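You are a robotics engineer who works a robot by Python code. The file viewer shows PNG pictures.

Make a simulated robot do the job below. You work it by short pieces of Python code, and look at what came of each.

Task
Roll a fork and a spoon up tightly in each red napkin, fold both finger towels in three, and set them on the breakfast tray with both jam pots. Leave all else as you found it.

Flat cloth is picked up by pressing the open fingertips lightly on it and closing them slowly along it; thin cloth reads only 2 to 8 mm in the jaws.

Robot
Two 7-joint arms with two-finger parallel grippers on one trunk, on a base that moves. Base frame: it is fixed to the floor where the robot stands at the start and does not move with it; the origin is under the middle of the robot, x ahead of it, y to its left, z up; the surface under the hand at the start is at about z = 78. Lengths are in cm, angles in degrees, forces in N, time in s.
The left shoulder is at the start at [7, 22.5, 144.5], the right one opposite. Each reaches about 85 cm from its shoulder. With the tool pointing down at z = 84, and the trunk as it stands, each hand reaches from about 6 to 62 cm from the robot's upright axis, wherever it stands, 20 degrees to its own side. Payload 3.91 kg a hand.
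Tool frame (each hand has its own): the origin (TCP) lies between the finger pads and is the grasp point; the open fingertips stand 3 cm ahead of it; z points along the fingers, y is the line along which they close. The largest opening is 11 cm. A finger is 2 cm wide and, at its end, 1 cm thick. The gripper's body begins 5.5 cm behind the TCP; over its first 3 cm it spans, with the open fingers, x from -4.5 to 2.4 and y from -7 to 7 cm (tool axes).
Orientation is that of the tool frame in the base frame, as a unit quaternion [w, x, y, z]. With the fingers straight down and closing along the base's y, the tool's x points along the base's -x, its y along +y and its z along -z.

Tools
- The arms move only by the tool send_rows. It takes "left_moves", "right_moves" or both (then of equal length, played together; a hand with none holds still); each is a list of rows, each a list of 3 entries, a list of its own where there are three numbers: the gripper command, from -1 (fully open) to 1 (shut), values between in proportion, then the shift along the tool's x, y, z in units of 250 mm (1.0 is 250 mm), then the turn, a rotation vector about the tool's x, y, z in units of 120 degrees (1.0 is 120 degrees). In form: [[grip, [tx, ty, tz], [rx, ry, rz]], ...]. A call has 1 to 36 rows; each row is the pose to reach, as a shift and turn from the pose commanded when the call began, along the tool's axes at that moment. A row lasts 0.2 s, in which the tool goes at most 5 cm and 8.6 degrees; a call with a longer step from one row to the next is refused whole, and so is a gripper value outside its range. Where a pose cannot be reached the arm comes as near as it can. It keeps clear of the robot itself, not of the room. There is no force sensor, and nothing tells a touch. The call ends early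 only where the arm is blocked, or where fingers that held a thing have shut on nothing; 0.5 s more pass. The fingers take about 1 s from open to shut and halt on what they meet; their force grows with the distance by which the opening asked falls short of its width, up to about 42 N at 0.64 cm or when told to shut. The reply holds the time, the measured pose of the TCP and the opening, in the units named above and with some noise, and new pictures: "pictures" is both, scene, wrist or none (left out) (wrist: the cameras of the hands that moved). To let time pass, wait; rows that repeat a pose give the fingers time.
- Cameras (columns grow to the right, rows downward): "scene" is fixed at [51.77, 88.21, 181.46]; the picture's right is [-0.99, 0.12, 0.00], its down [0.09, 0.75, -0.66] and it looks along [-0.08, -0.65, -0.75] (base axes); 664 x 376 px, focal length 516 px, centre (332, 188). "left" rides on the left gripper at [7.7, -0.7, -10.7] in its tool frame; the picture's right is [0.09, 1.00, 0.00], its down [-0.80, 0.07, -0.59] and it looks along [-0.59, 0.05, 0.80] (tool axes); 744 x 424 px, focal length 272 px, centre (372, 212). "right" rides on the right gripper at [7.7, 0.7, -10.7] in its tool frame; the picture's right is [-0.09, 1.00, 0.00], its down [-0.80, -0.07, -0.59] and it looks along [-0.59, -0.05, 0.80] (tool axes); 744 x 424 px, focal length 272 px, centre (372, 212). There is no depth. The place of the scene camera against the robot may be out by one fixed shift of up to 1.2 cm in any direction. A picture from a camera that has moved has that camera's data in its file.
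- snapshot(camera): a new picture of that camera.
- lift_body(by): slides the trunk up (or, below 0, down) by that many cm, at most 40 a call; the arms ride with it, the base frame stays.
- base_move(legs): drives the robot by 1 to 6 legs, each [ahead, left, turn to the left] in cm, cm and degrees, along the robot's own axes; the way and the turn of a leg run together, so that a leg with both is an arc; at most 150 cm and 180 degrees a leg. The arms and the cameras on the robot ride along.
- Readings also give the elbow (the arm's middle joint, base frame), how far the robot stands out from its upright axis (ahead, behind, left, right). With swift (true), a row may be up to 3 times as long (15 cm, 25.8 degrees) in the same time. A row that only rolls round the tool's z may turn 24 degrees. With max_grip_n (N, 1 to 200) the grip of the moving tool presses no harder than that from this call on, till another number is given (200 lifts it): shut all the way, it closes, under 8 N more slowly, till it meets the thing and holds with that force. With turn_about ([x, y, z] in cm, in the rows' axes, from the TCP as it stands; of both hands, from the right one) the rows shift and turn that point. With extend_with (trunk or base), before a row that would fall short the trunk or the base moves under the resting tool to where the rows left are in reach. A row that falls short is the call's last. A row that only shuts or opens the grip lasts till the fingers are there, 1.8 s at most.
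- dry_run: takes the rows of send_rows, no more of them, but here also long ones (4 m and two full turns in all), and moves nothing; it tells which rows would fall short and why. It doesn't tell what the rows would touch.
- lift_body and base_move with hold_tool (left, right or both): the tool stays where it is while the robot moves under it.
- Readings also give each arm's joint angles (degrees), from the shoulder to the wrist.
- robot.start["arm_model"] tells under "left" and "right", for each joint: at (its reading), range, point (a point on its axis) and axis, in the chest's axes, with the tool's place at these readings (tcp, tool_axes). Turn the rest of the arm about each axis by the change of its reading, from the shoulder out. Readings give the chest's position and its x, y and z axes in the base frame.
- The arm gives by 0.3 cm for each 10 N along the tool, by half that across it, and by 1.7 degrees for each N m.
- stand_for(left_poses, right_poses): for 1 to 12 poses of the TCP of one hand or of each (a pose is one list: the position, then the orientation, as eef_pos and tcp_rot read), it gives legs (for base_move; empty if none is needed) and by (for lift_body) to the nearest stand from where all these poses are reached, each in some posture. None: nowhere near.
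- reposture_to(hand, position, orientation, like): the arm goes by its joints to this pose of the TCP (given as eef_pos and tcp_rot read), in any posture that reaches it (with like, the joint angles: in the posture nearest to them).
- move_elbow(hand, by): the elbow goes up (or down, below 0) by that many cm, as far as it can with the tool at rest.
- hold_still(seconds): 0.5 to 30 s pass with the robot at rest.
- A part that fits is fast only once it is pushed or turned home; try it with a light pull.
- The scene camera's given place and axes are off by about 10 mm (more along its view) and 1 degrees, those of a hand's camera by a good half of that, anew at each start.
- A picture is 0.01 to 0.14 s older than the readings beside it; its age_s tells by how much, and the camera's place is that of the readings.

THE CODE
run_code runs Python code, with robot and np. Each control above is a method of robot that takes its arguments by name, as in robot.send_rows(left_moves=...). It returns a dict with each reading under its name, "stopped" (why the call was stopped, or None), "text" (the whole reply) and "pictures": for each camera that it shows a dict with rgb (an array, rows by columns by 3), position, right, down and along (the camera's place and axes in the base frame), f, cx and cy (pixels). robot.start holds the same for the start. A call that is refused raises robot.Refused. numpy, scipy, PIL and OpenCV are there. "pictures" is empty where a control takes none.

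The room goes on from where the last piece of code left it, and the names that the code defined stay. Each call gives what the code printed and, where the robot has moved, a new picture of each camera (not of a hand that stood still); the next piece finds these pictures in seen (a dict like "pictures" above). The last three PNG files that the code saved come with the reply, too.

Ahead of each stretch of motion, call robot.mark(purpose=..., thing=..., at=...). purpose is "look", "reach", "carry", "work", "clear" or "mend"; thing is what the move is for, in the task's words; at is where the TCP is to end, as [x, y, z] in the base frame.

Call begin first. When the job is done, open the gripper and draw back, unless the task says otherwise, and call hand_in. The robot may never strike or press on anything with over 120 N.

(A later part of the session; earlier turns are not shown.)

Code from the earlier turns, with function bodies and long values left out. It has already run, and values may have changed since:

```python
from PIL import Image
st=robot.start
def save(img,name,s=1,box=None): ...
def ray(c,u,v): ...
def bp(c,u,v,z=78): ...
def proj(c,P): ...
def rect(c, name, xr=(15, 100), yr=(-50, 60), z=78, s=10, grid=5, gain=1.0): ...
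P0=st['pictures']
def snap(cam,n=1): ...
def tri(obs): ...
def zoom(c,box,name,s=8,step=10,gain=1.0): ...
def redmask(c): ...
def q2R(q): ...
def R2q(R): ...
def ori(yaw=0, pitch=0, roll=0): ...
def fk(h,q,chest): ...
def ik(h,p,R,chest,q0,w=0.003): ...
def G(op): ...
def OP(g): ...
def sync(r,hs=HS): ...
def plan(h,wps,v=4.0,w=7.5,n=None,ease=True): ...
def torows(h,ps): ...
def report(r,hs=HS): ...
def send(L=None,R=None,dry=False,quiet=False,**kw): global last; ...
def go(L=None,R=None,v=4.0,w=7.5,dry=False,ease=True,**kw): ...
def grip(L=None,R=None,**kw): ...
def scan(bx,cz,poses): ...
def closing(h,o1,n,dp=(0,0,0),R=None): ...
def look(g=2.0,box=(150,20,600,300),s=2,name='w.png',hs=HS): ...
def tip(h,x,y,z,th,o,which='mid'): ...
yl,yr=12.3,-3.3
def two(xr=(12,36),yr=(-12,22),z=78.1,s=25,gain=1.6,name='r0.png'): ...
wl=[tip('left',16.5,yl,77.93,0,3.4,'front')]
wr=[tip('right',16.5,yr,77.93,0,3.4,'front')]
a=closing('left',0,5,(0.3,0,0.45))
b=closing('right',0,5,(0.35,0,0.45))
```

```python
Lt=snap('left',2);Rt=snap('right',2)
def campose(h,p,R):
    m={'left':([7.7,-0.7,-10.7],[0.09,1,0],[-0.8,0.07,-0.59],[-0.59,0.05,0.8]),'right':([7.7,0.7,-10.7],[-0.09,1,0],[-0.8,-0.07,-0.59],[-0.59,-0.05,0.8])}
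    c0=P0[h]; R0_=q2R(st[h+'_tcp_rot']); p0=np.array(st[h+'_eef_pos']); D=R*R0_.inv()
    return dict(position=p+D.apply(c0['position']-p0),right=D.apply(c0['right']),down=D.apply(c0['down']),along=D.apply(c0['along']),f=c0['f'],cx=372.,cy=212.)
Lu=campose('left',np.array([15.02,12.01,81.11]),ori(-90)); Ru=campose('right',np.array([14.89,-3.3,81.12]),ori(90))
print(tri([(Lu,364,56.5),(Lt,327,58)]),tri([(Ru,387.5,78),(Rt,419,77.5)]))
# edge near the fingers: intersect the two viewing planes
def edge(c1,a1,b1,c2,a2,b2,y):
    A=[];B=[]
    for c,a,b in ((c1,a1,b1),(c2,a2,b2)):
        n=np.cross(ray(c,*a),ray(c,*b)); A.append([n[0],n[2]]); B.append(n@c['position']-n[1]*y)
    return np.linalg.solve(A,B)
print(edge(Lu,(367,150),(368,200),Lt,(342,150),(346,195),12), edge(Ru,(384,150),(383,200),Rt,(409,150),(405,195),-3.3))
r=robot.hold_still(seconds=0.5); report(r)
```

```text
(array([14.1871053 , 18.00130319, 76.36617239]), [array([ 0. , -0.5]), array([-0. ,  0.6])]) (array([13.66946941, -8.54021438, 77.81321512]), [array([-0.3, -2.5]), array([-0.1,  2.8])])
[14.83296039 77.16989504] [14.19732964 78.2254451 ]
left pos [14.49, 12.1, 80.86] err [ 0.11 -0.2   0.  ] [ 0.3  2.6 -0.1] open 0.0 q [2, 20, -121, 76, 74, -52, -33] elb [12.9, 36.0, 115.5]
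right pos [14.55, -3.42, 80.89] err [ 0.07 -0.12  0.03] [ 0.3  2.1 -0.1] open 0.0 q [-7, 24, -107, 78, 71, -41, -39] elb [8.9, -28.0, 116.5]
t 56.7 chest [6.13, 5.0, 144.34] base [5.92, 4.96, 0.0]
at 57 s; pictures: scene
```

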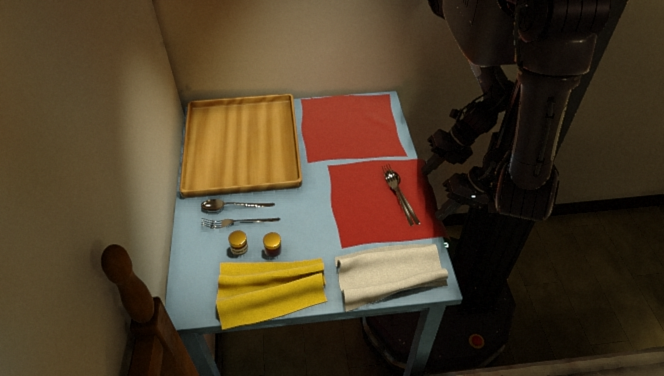

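```python
robot.mark(purpose='mend',thing='red napkin',at=[15.9,yl,79.6])
r=robot.base_move(legs=[[-8,0,0]],hold_tool='both'); last=r; sync(r); report(r)
def path(h,y): return [tip(h,13.4,y,77.0,-33,4.6,'rear'),tip(h,13.7,y,75.7,-35,4.8,'rear'),tip(h,15.55,y,75.6,-35,4.9,'rear')]
d=go(L=path('left',yl),R=path('right',yr),dry=True)
if 'every' in d['text']:
    go(L=[tip('left',15.4,yl,78.5,-33,4.6)],R=[tip('right',15.4,yr,78.5,-33,4.6)],v=1,quiet=True,max_grip_n=200)
    go(L=path('left',yl)[1:],R=path('right',yr)[1:],v=1.2)
    look(1.9)
```

```text
left pos [14.4, 12.08, 80.93] err [0. 0. 0.] [0. 0. 0.] open 0.0 q [9, 24, -116, 82, 62, -54, -29] elb [8.6, 38.0, 116.4]
right pos [14.54, -3.46, 80.91] err [0. 0. 0.] [0. 0. 0.] open 0.0 q [0, 28, -103, 84, 61, -45, -37] elb [4.6, -29.7, 116.9]
t 59.1 chest [-1.88, 5.0, 144.34] base [-1.85, 4.99, 0.2]
dry 4 every row is in reach
left pos [15.84, 12.31, 79.48] err [0.   0.01 0.02] [ 0.   0.1 -0. ] open 4.88 q [9, 23, -114, 77, 60, -51, -27] elb [8.5, 37.4, 116.2]
right pos [15.85, -3.29, 79.52] err [0.01 0.01 0.06] [-0.  -0.1  0. ] open 4.93 q [0, 25, -101, 78, 59, -43, -36] elb [4.7, -28.5, 116.4]
t 61.6 chest [-1.92, 5.01, 144.34] base [-1.84, 5.0, 0.2]
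at 62 s; pictures: scene, right, left, w.png
```

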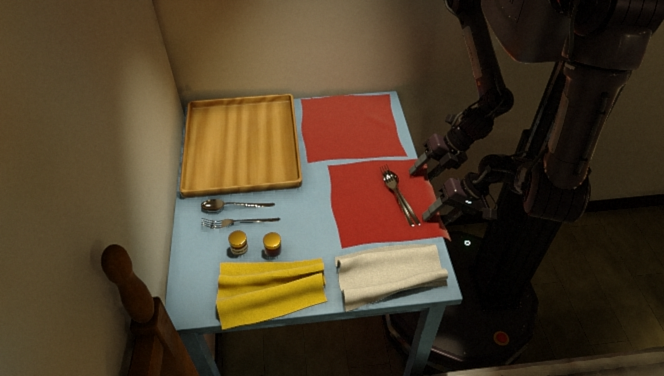

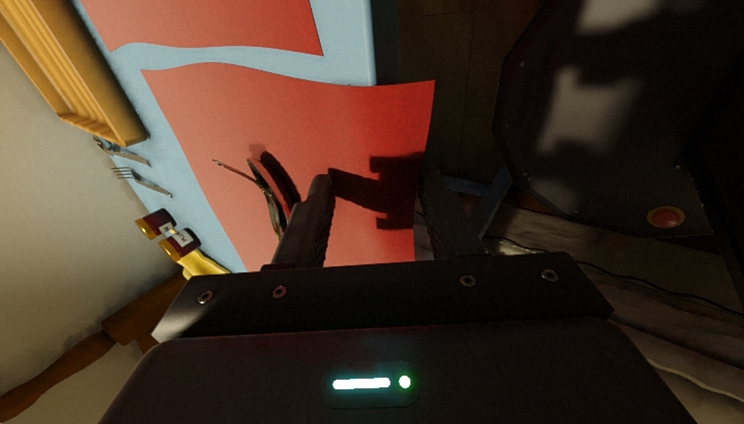

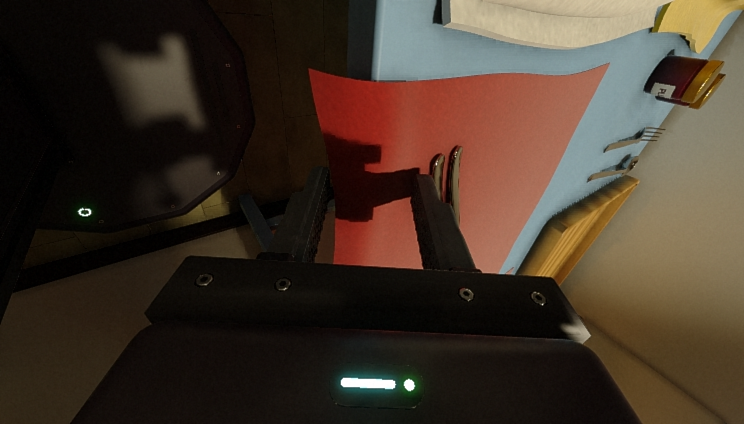

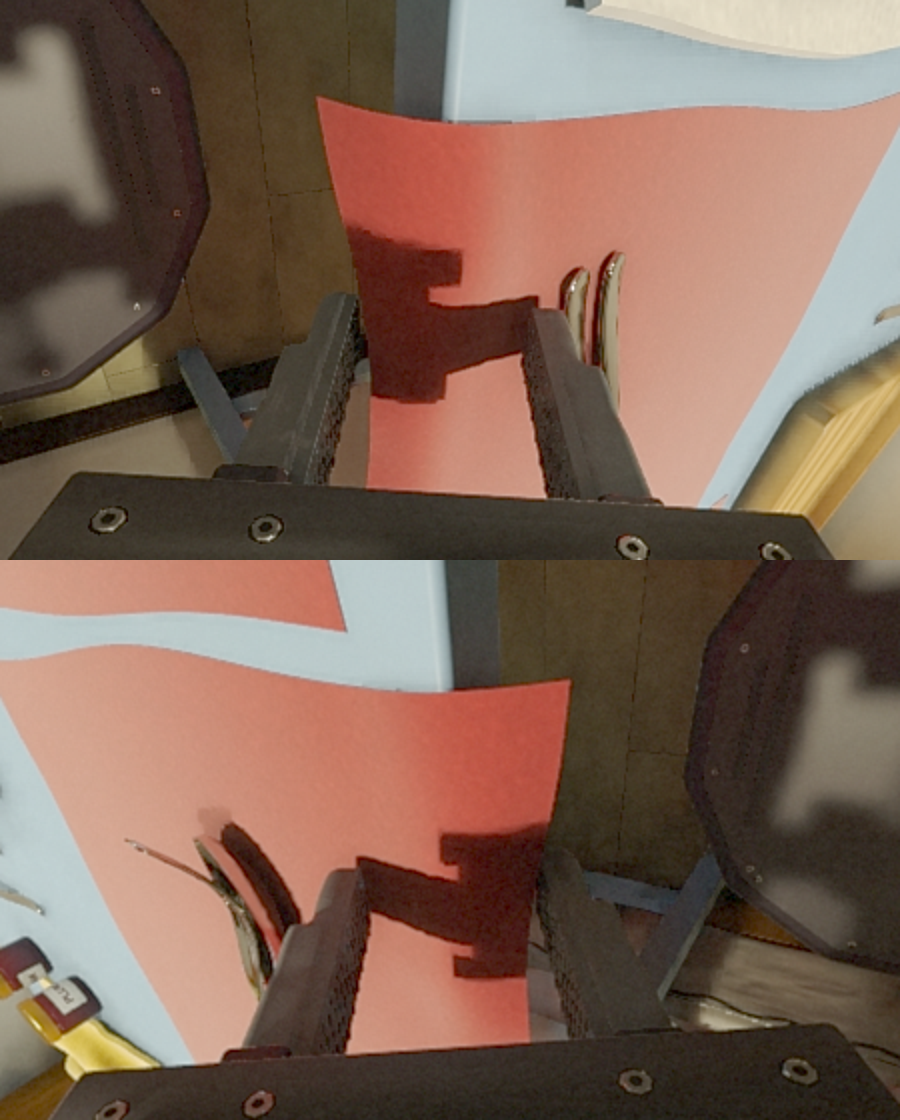

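```python
robot.mark(purpose='work',thing='red napkin',at=[14.2,yl,80.7])
a=closing('left',0,6,(-1.55,0,1.25)); b=closing('right',0,6,(-1.55,0,1.25))
send(a+[a[-1]]*2,b+[b[-1]]*2,max_grip_n=20)
look(1.9)
```

```text
left pos [14.3, 12.32, 80.7] err [ 0.01  0.02 -0.01] [-0.2 -0.2 -0. ] open 1.31 q [8, 23, -116, 79, 65, -52, -30] elb [8.0, 37.5, 116.2]
right pos [14.46, -3.29, 80.94] err [0.17 0.01 0.23] [ 0.2 -0.3 -0.2] open 0.22 q [-1, 26, -103, 81, 64, -43, -39] elb [4.1, -28.9, 116.6]
t 64.3 chest [-1.91, 5.02, 144.36] base [-1.83, 5.0, 0.2]
at 65 s; pictures: scene, right, left, w.png
```

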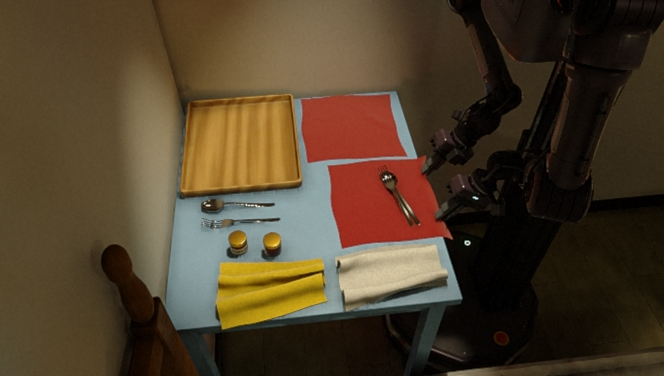

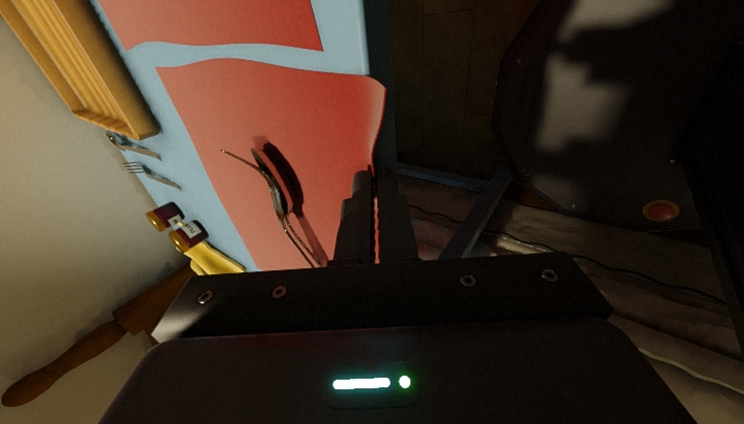

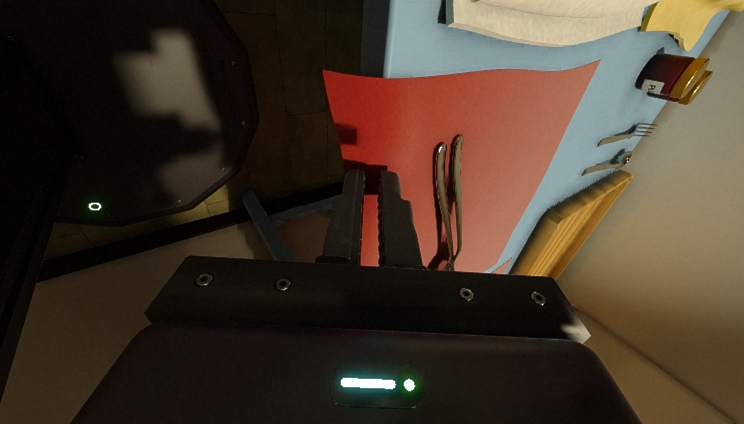

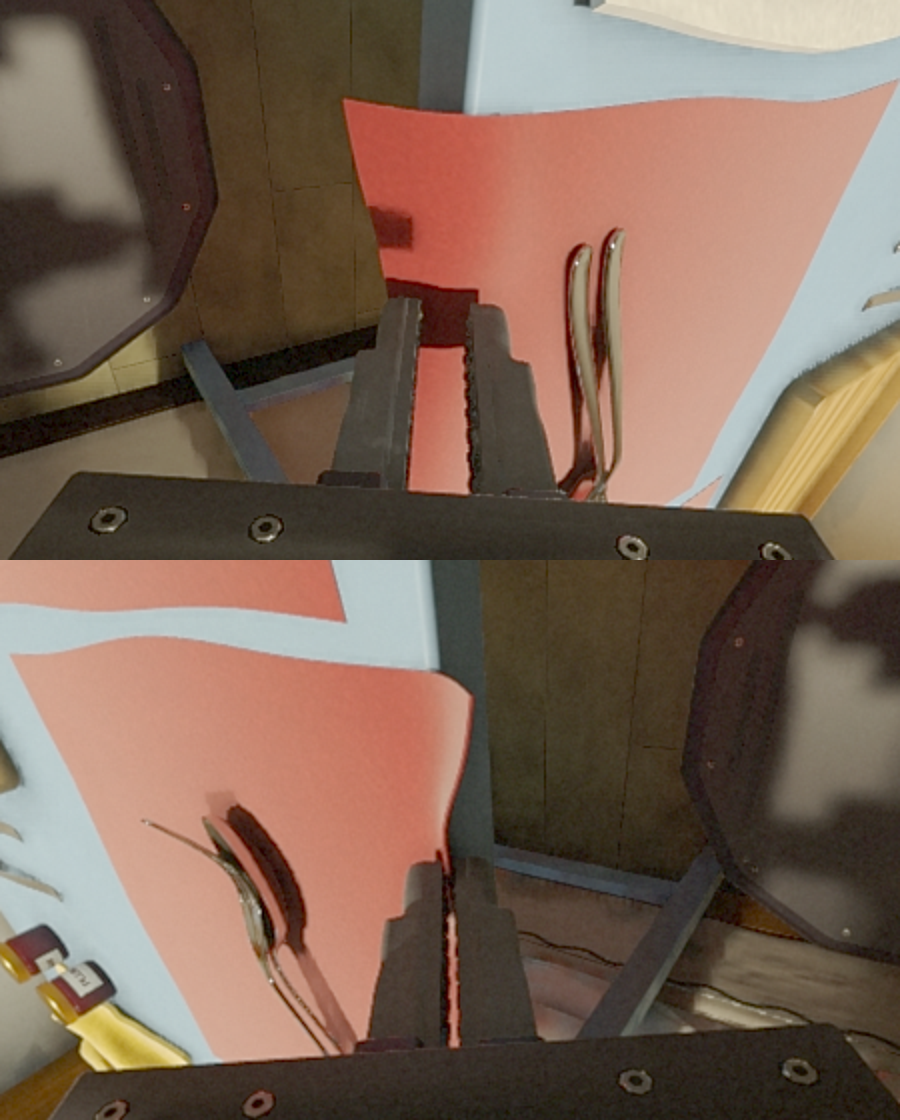

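```python
robot.mark(purpose='mend',thing='red napkin',at=[14.7,yl,80.8])
w=[tip('left',13.6,yl,76.9,-42,3.3,'rear'),tip('left',14.0,yl,76.0,-45,3.3,'rear'),tip('left',15.65,yl,76.0,-45,3.3,'rear'),tip('left',15.7,yl,77.55,-45,3.3,'rear')]
d=go(L=w,dry=True)
if 'every' in d['text']:
    grip(L=3.3,max_grip_n=200,quiet=True)
    go(L=w,v=1.0)
    look(1.9)
```

```text
dry 4 every row is in reach
left pos [14.75, 12.29, 80.85] err [ 0.   -0.01  0.01] [-0.  -0.2 -0.1] open 3.28 q [3, 18, -116, 69, 76, -43, -35] elb [5.5, 35.0, 115.2]
t 67.5 chest [-1.95, 5.0, 144.34] base [-1.84, 5.0, 0.2]
at 67 s; pictures: scene, left, w.png
```

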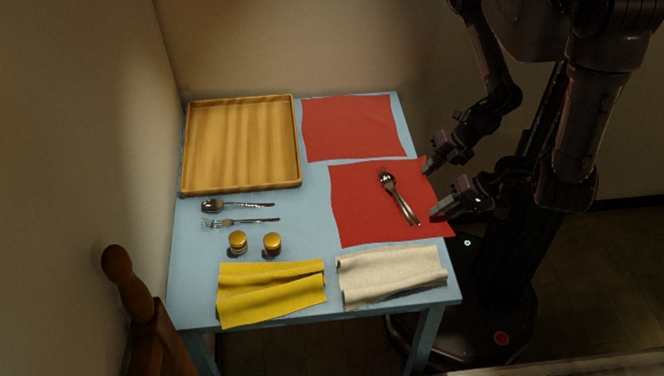

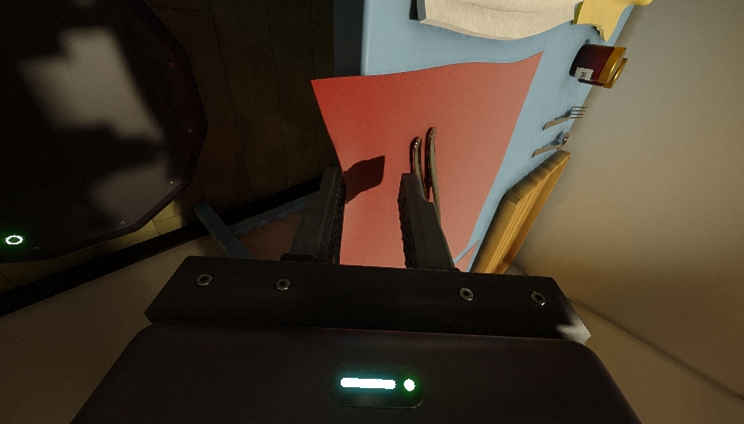

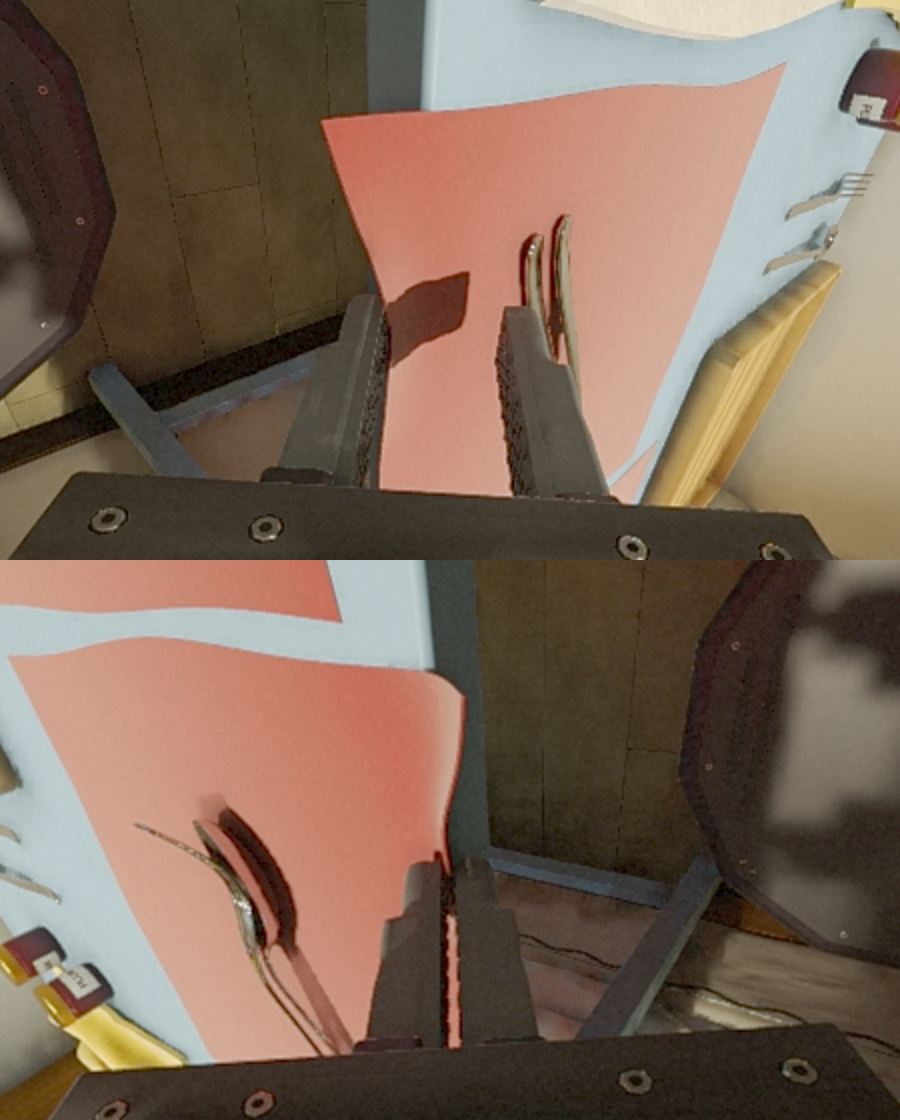

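```python
robot.mark(purpose='work',thing='red napkin',at=[14.7,yl,80.8])
r=grip(L=0,max_grip_n=25); report(r)
look(1.9,box=(290,110,460,270),s=4)
```

```text
left pos [14.72, 12.34, 80.89] err [-0.03  0.04  0.05] [ 0.1 -0.2 -0.1] open 0.18 q [3, 18, -116, 69, 76, -43, -35] elb [5.5, 35.1, 115.3]
t 69.1 chest [-1.95, 5.0, 144.34] base [-1.84, 5.0, 0.2]
left pos [14.72, 12.34, 80.89] err [-0.03  0.04  0.05] [ 0.1 -0.2 -0.1] open 0.18 q [3, 18, -116, 69, 76, -43, -35] elb [5.5, 35.1, 115.3]
right pos [14.33, -3.23, 80.94] err [0.04 0.07 0.23] [-0.1 -0.5 -0.5] open 0.23 q [-1, 26, -103, 81, 65, -43, -39] elb [4.0, -28.7, 116.5]
t 69.1 chest [-1.95, 5.0, 144.34] base [-1.84, 5.0, 0.2]
at 69 s; pictures: scene, left, w.png
```

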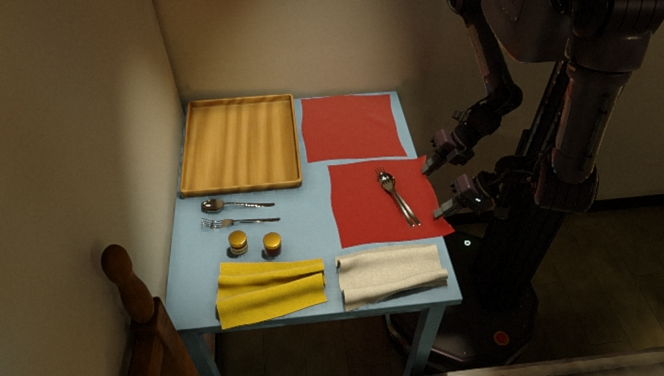

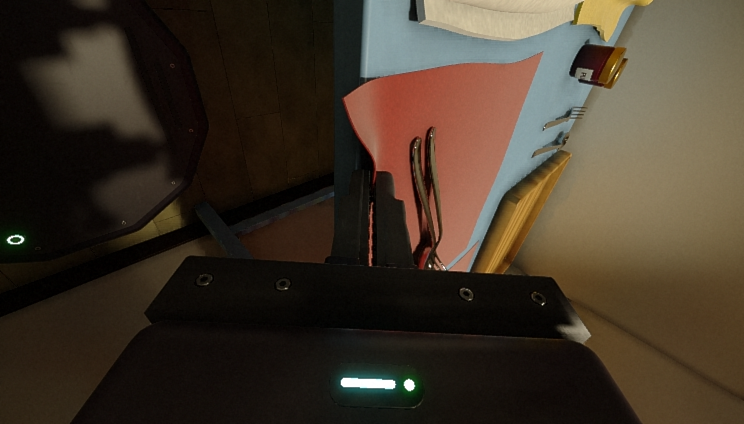

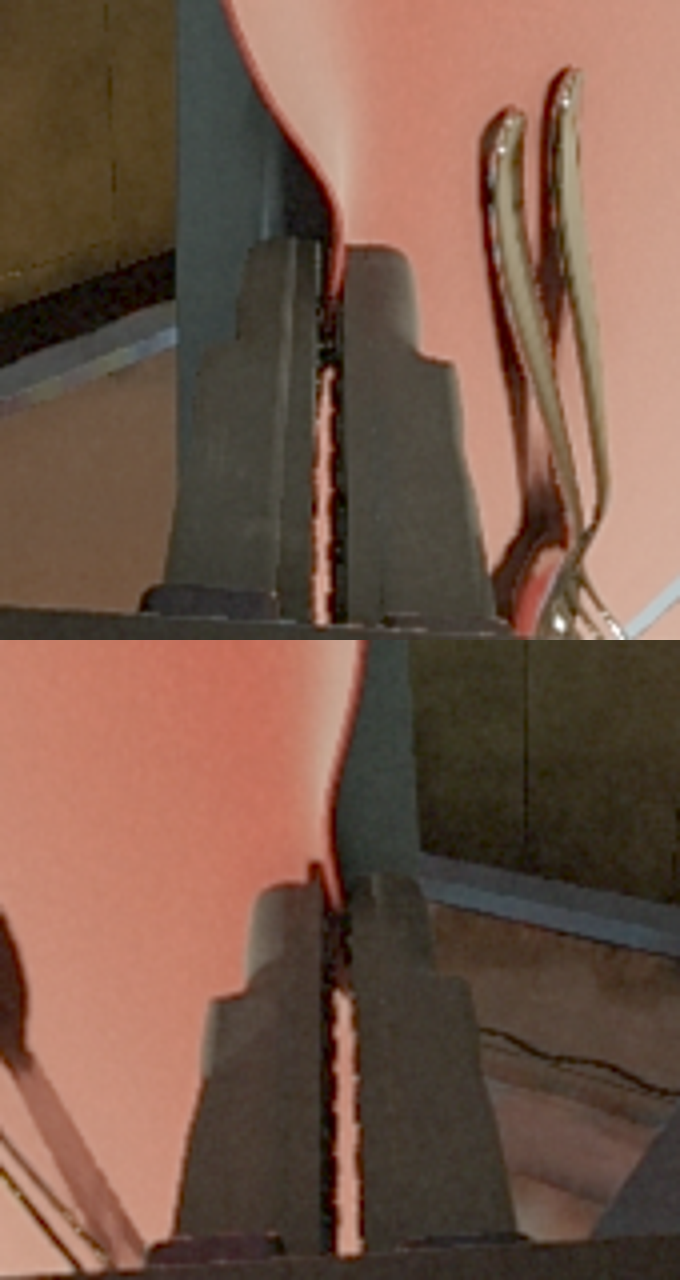

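```python
def arc(h,y,pts,o=0): return [tip(h,x,y,z,th,o) for x,z,th in pts]
robot.mark(purpose='work',thing='red napkin',at=[23,yl,86.4])
wl=arc('left',yl,[(17.6,81,-35),(20,83,-18),(23,83.2,0)]); wr=arc('right',yr,[(17,81.2,-28),(19.8,83.5,-14),(23,84,0)])
d=go(L=wl,R=wr,dry=True)
if 'every' in d['text']:
    go(L=wl,R=wr,v=1.6)
    look(1.6)
def scz(box=(290,130,470,270),s=6,g=1.3,name='s.png'):
    c=snap('scene',3); a=(255*(c['rgb']/255.0)**(1/g)).astype(np.uint8); save(a,name,s,box); return c
scz();
```

```text
dry 7 every row is in reach
left pos [22.92, 12.35, 86.21] err [-0.08  0.05  0.01] [-0.1 -0.1  0.2] open 0.18 q [-14, 20, -40, 100, -21, -74, -26] elb [-0.7, 36.8, 116.4]
right pos [22.96, -3.32, 87.03] err [-0.04 -0.02  0.03] [-0.2 -0.   0. ] open 0.18 q [-18, 20, -36, 102, -19, -76, -31] elb [-2.2, -26.6, 116.7]
t 71.4 chest [-1.84, 5.02, 144.39] base [-1.84, 5.0, 0.2]
at 72 s; pictures: scene, right, left, w.png, s.png
```

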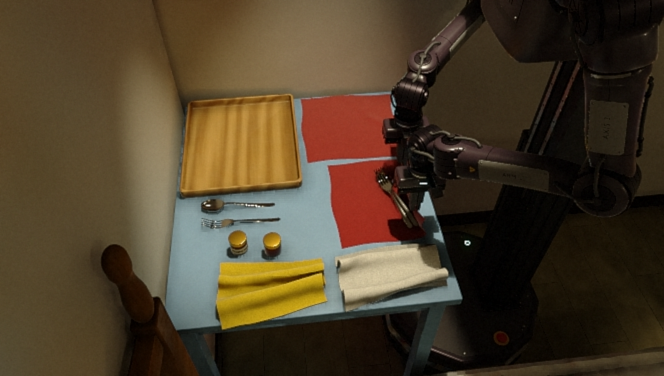

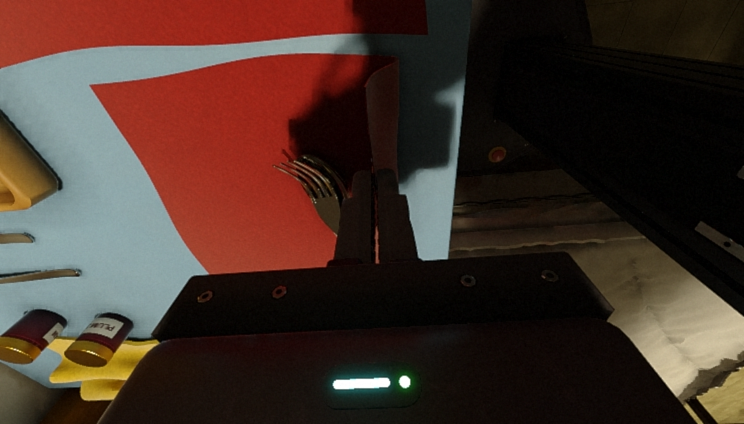

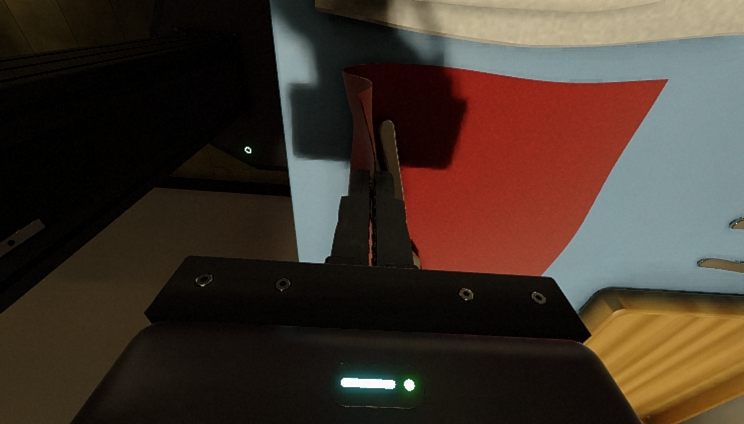

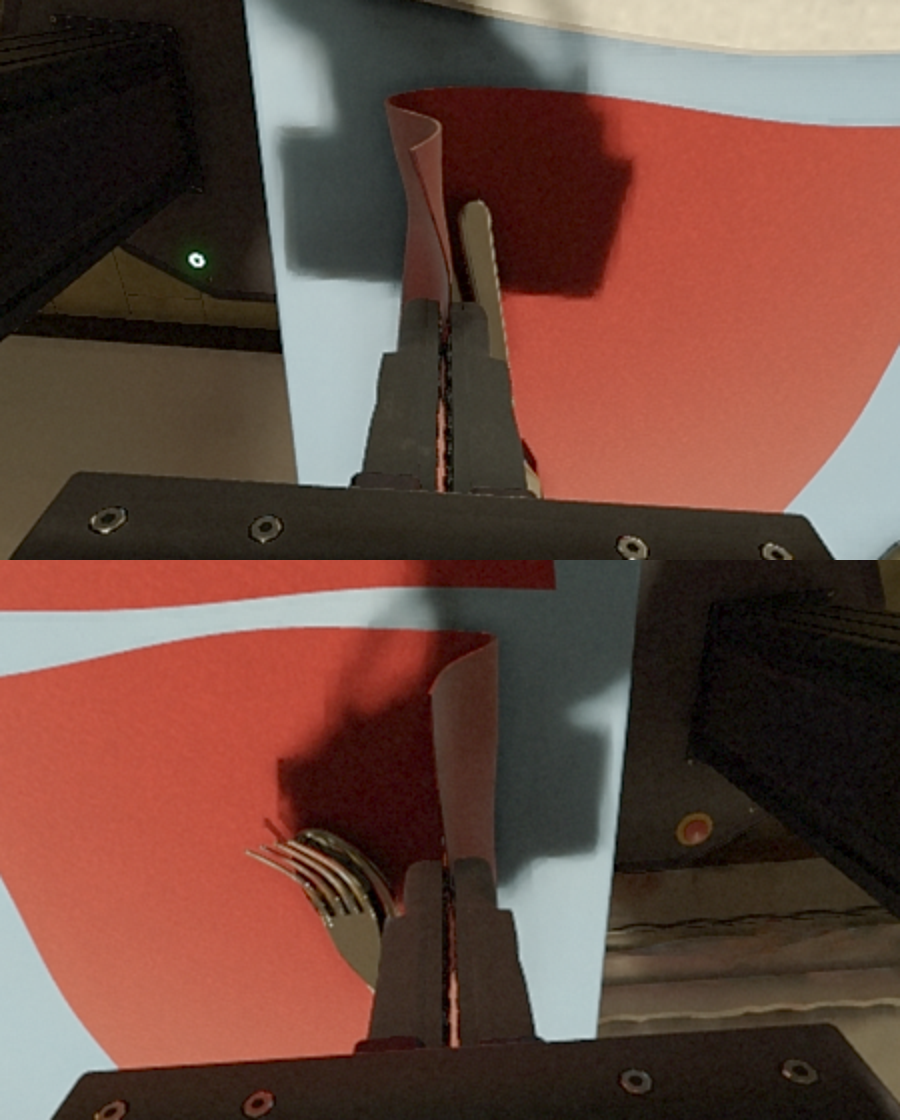

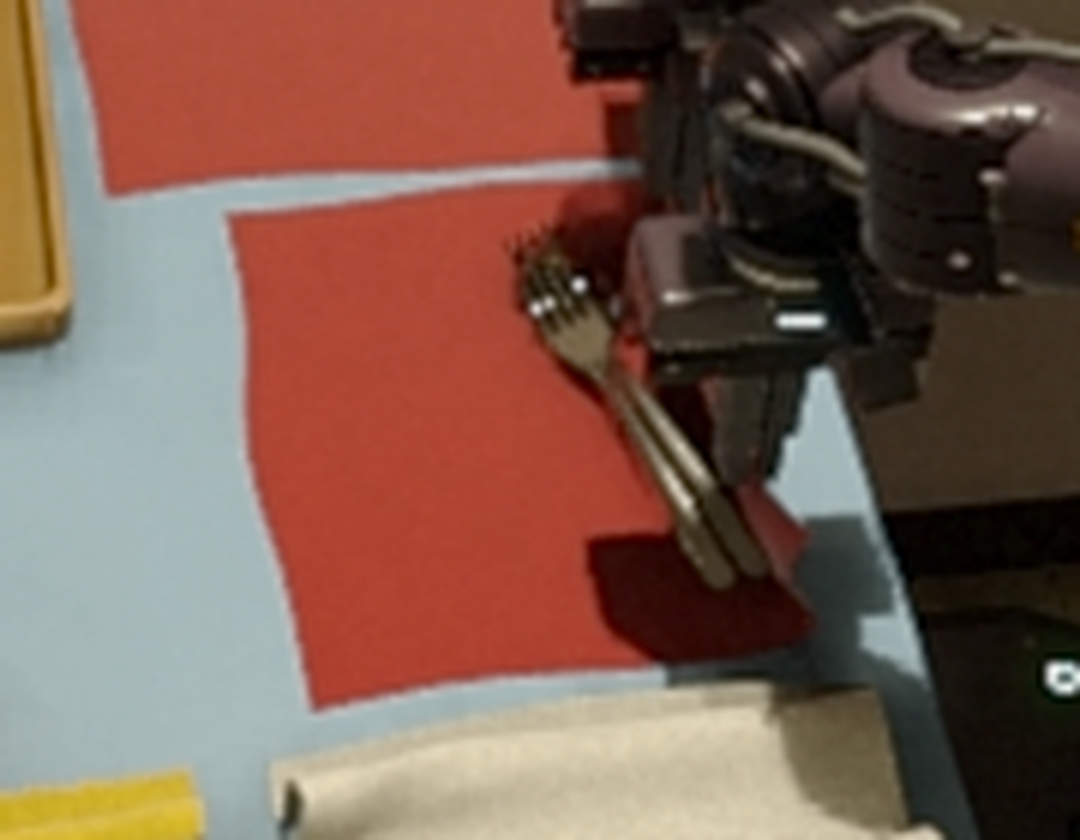

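```python
robot.mark(purpose='work',thing='red napkin',at=[30,yl,82])
wl=arc('left',yl,[(26,82.2,17),(28.2,79.6,35)]); wr=arc('right',yr,[(27,83.4,17),(30,80.4,35)])
d=go(L=wl,R=wr,dry=True)
if 'every' in d['text']:
    go(L=wl,R=wr,v=1.6)
    look(1.8)
scz();
```

```text
dry 6 every row is in reach
left pos [29.95, 12.26, 82.09] err [ 0.03 -0.04  0.03] [-0.3 -0.2 -0. ] open 0.18 q [14, -9, -3, 44, -51, -94, -31] elb [14.1, 22.9, 116.1]
right pos [31.87, -3.22, 83.0] err [0.15 0.08 0.14] [ 0.1 -0.1  0.2] open 0.18 q [15, -9, -1, 45, -44, -97, -38] elb [14.5, -12.7, 116.2]
t 74.6 chest [-1.57, 5.03, 144.33] base [-1.84, 5.0, 0.2]
at 75 s; pictures: scene, right, left, w.png, s.png
```

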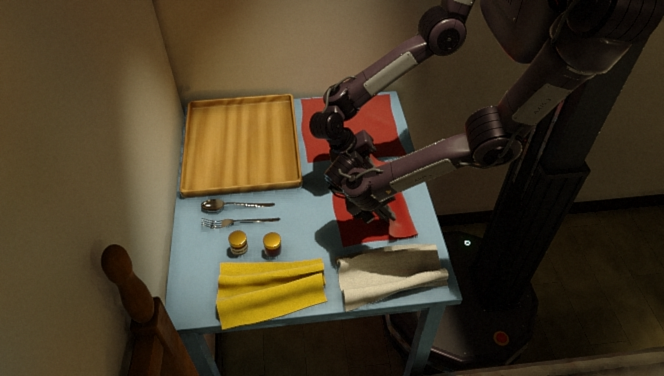

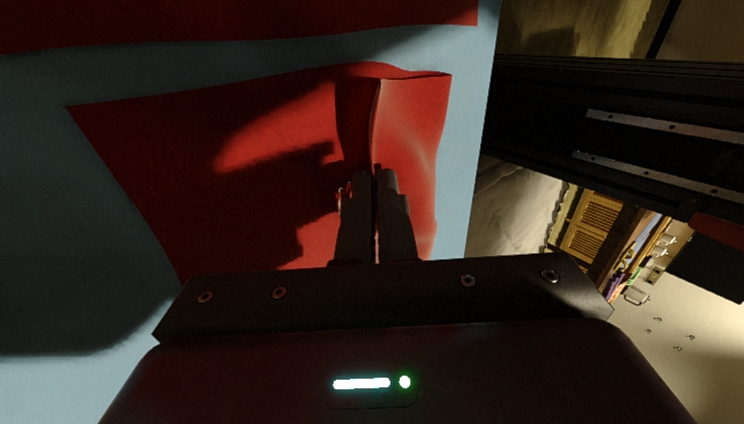

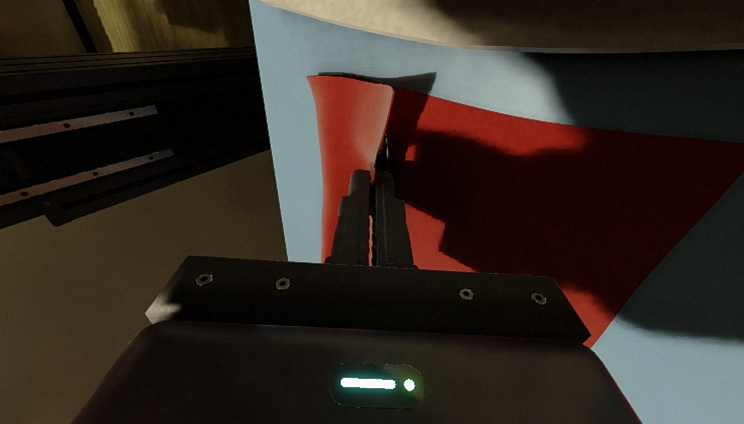

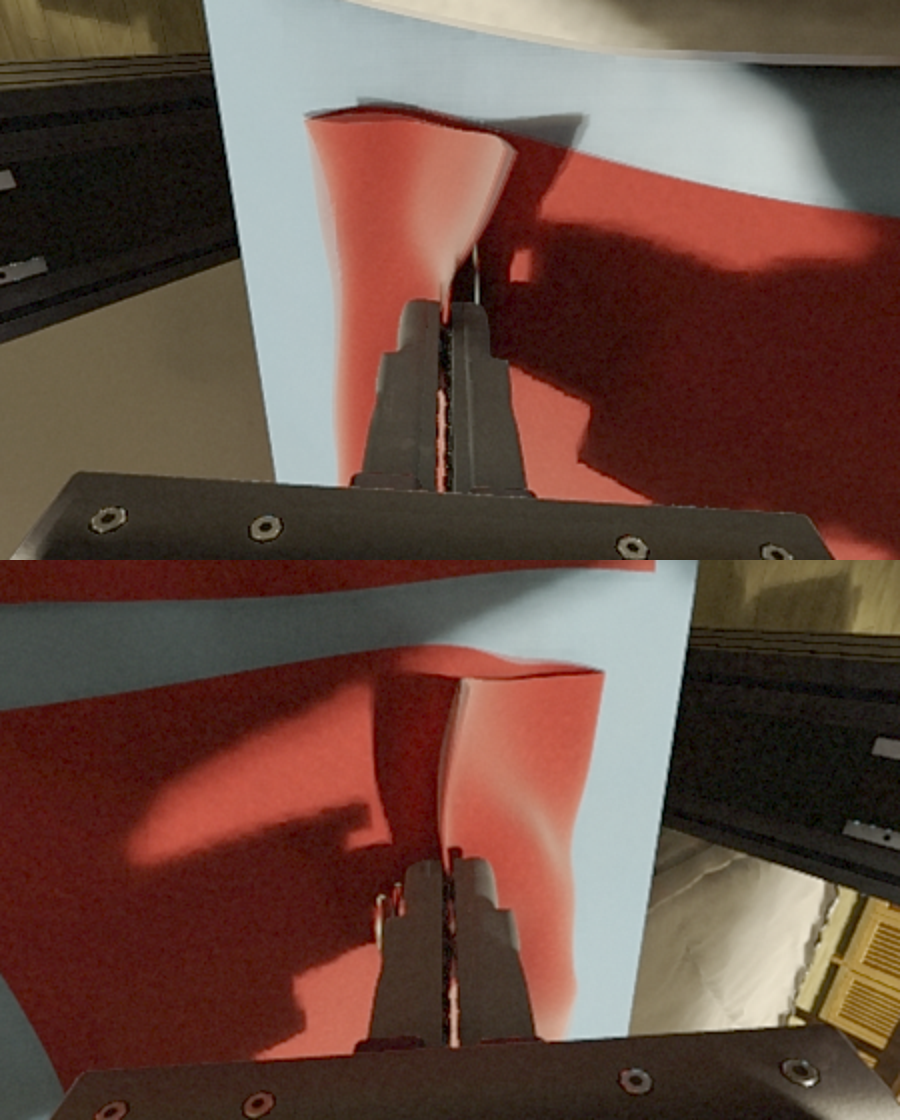

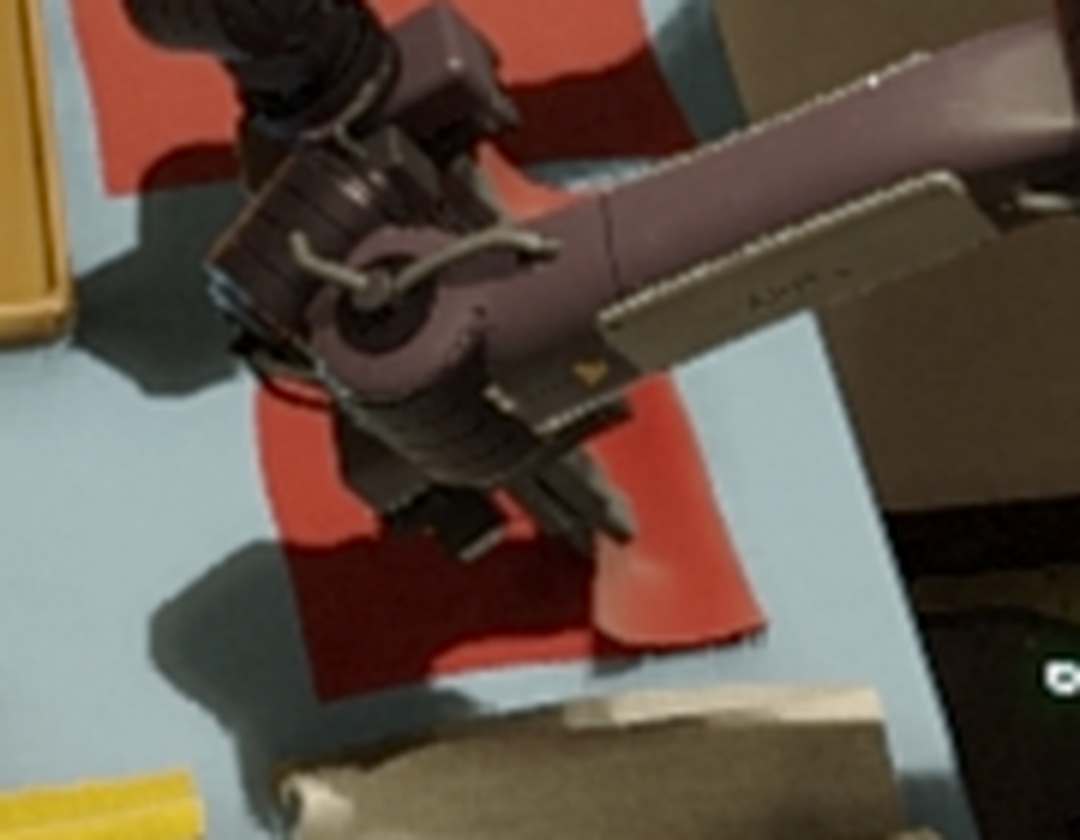

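```python
cl=snap('left',3);cr=snap('right',3)
for z in (78.3,79,80):
    print(z,'L handle',np.round(bp(cl,388,150,z),1),'L loop',np.round(bp(cl,319,150,z),1),np.round(bp(cl,304,78,z),1),'R tines',np.round(bp(cr,340,190,z),1),np.round(bp(cr,349,184,z),1),'R loop',np.round(bp(cr,436,170,z),1),np.round(bp(cr,451,76,z),1))
print('far corners',np.round(bp(cr,66,107,78.1),1),np.round(bp(cl,744,140,78.1),1))
look(2.2,box=(290,110,460,270),s=4)
```

```text
78.3 L handle [28.3 13.8 78.3] L loop [22.8 12.  78.3] [21.7 16.4 78.3] R tines [31.1 -1.8 78.3] [30.4 -2.  78.3] R loop [22.3  0.  78.3] [21.4 -6.9 78.3]
79 L handle [28.7 14.1 79. ] L loop [23.5 12.5 79. ] [22.5 16.6 79. ] R tines [31.5 -2.3 79. ] [30.8 -2.4 79. ] R loop [23.1 -0.5 79. ] [22.2 -7.1 79. ]
80 L handle [29.2 14.6 80. ] L loop [24.5 13.1 80. ] [23.6 16.9 80. ] R tines [31.9 -2.9 80. ] [31.3 -3.1 80. ] R loop [24.2 -1.3 80. ] [23.4 -7.4 80. ]
far corners [40.7 -9.2 78.1] [40.4 17.9 78.1]
at 75 s; pictures: w.png
```

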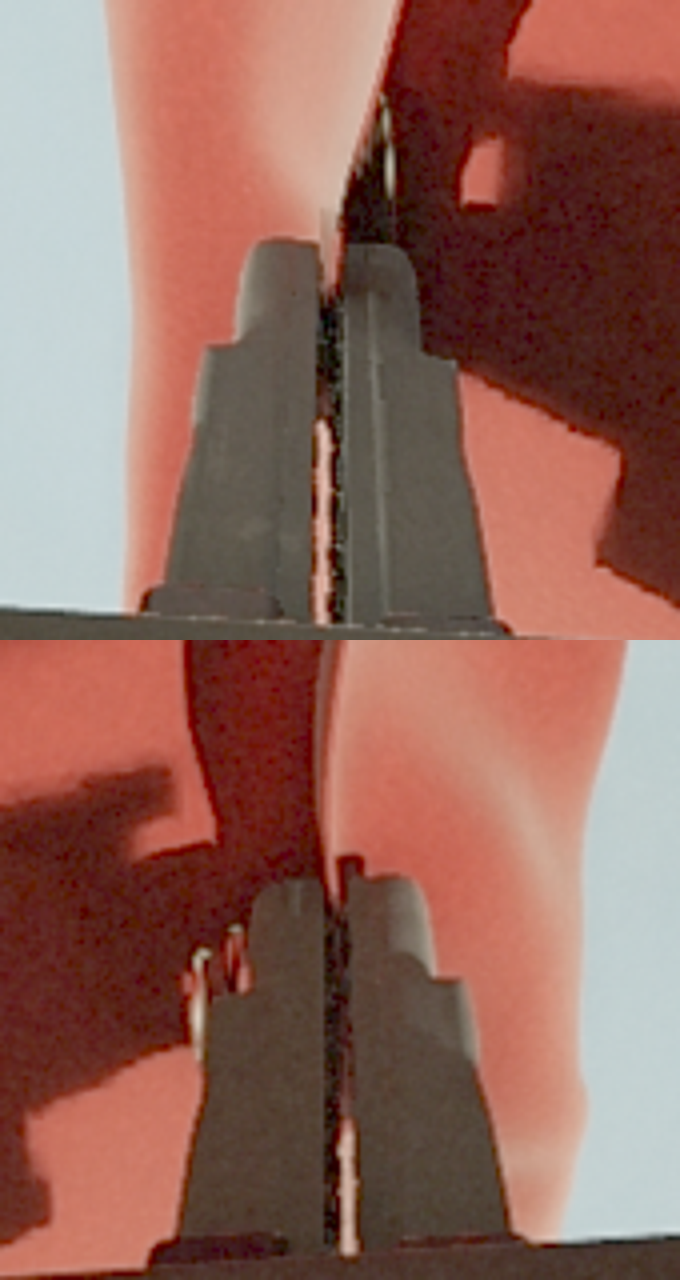

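```python
robot.mark(purpose='mend',thing='red napkin',at=[14.3,yl,81.2])
wl=arc('left',yl,[(26.3,82.0,20),(22.5,83,-2),(18.6,81.3,-25),(16.3,79.0,-40)]); wr=arc('right',yr,[(27.5,83.2,20),(22.5,84,-2),(18.4,82,-25),(15.9,79.2,-40)])
d=go(L=wl,R=wr,dry=True)
if 'every' in d['text']:
    go(L=wl,R=wr,v=2.2)
    look(1.4)
S=scz(); rect(S,'r0.png',(12,48),(-14,24),z=78.6,s=24,grid=2,gain=1.3);
```

```text
dry 12 every row is in reach
left pos [14.4, 12.26, 81.34] err [ 0.03 -0.04  0.04] [ 0.  -0.1  0.1] open 0.18 q [11, 19, -125, 75, 74, -54, -30] elb [9.3, 35.6, 115.7]
right pos [13.93, -3.31, 81.49] err [-0.04 -0.01 -0.01] [ 0.1 -0.   0.1] open 0.18 q [9, 21, -122, 77, 75, -51, -32] elb [8.2, -26.7, 115.9]
t 79.1 chest [-1.88, 5.01, 144.34] base [-1.83, 5.0, 0.2]
at 79 s; pictures: scene, right, left, w.png, s.png, r0.png
```

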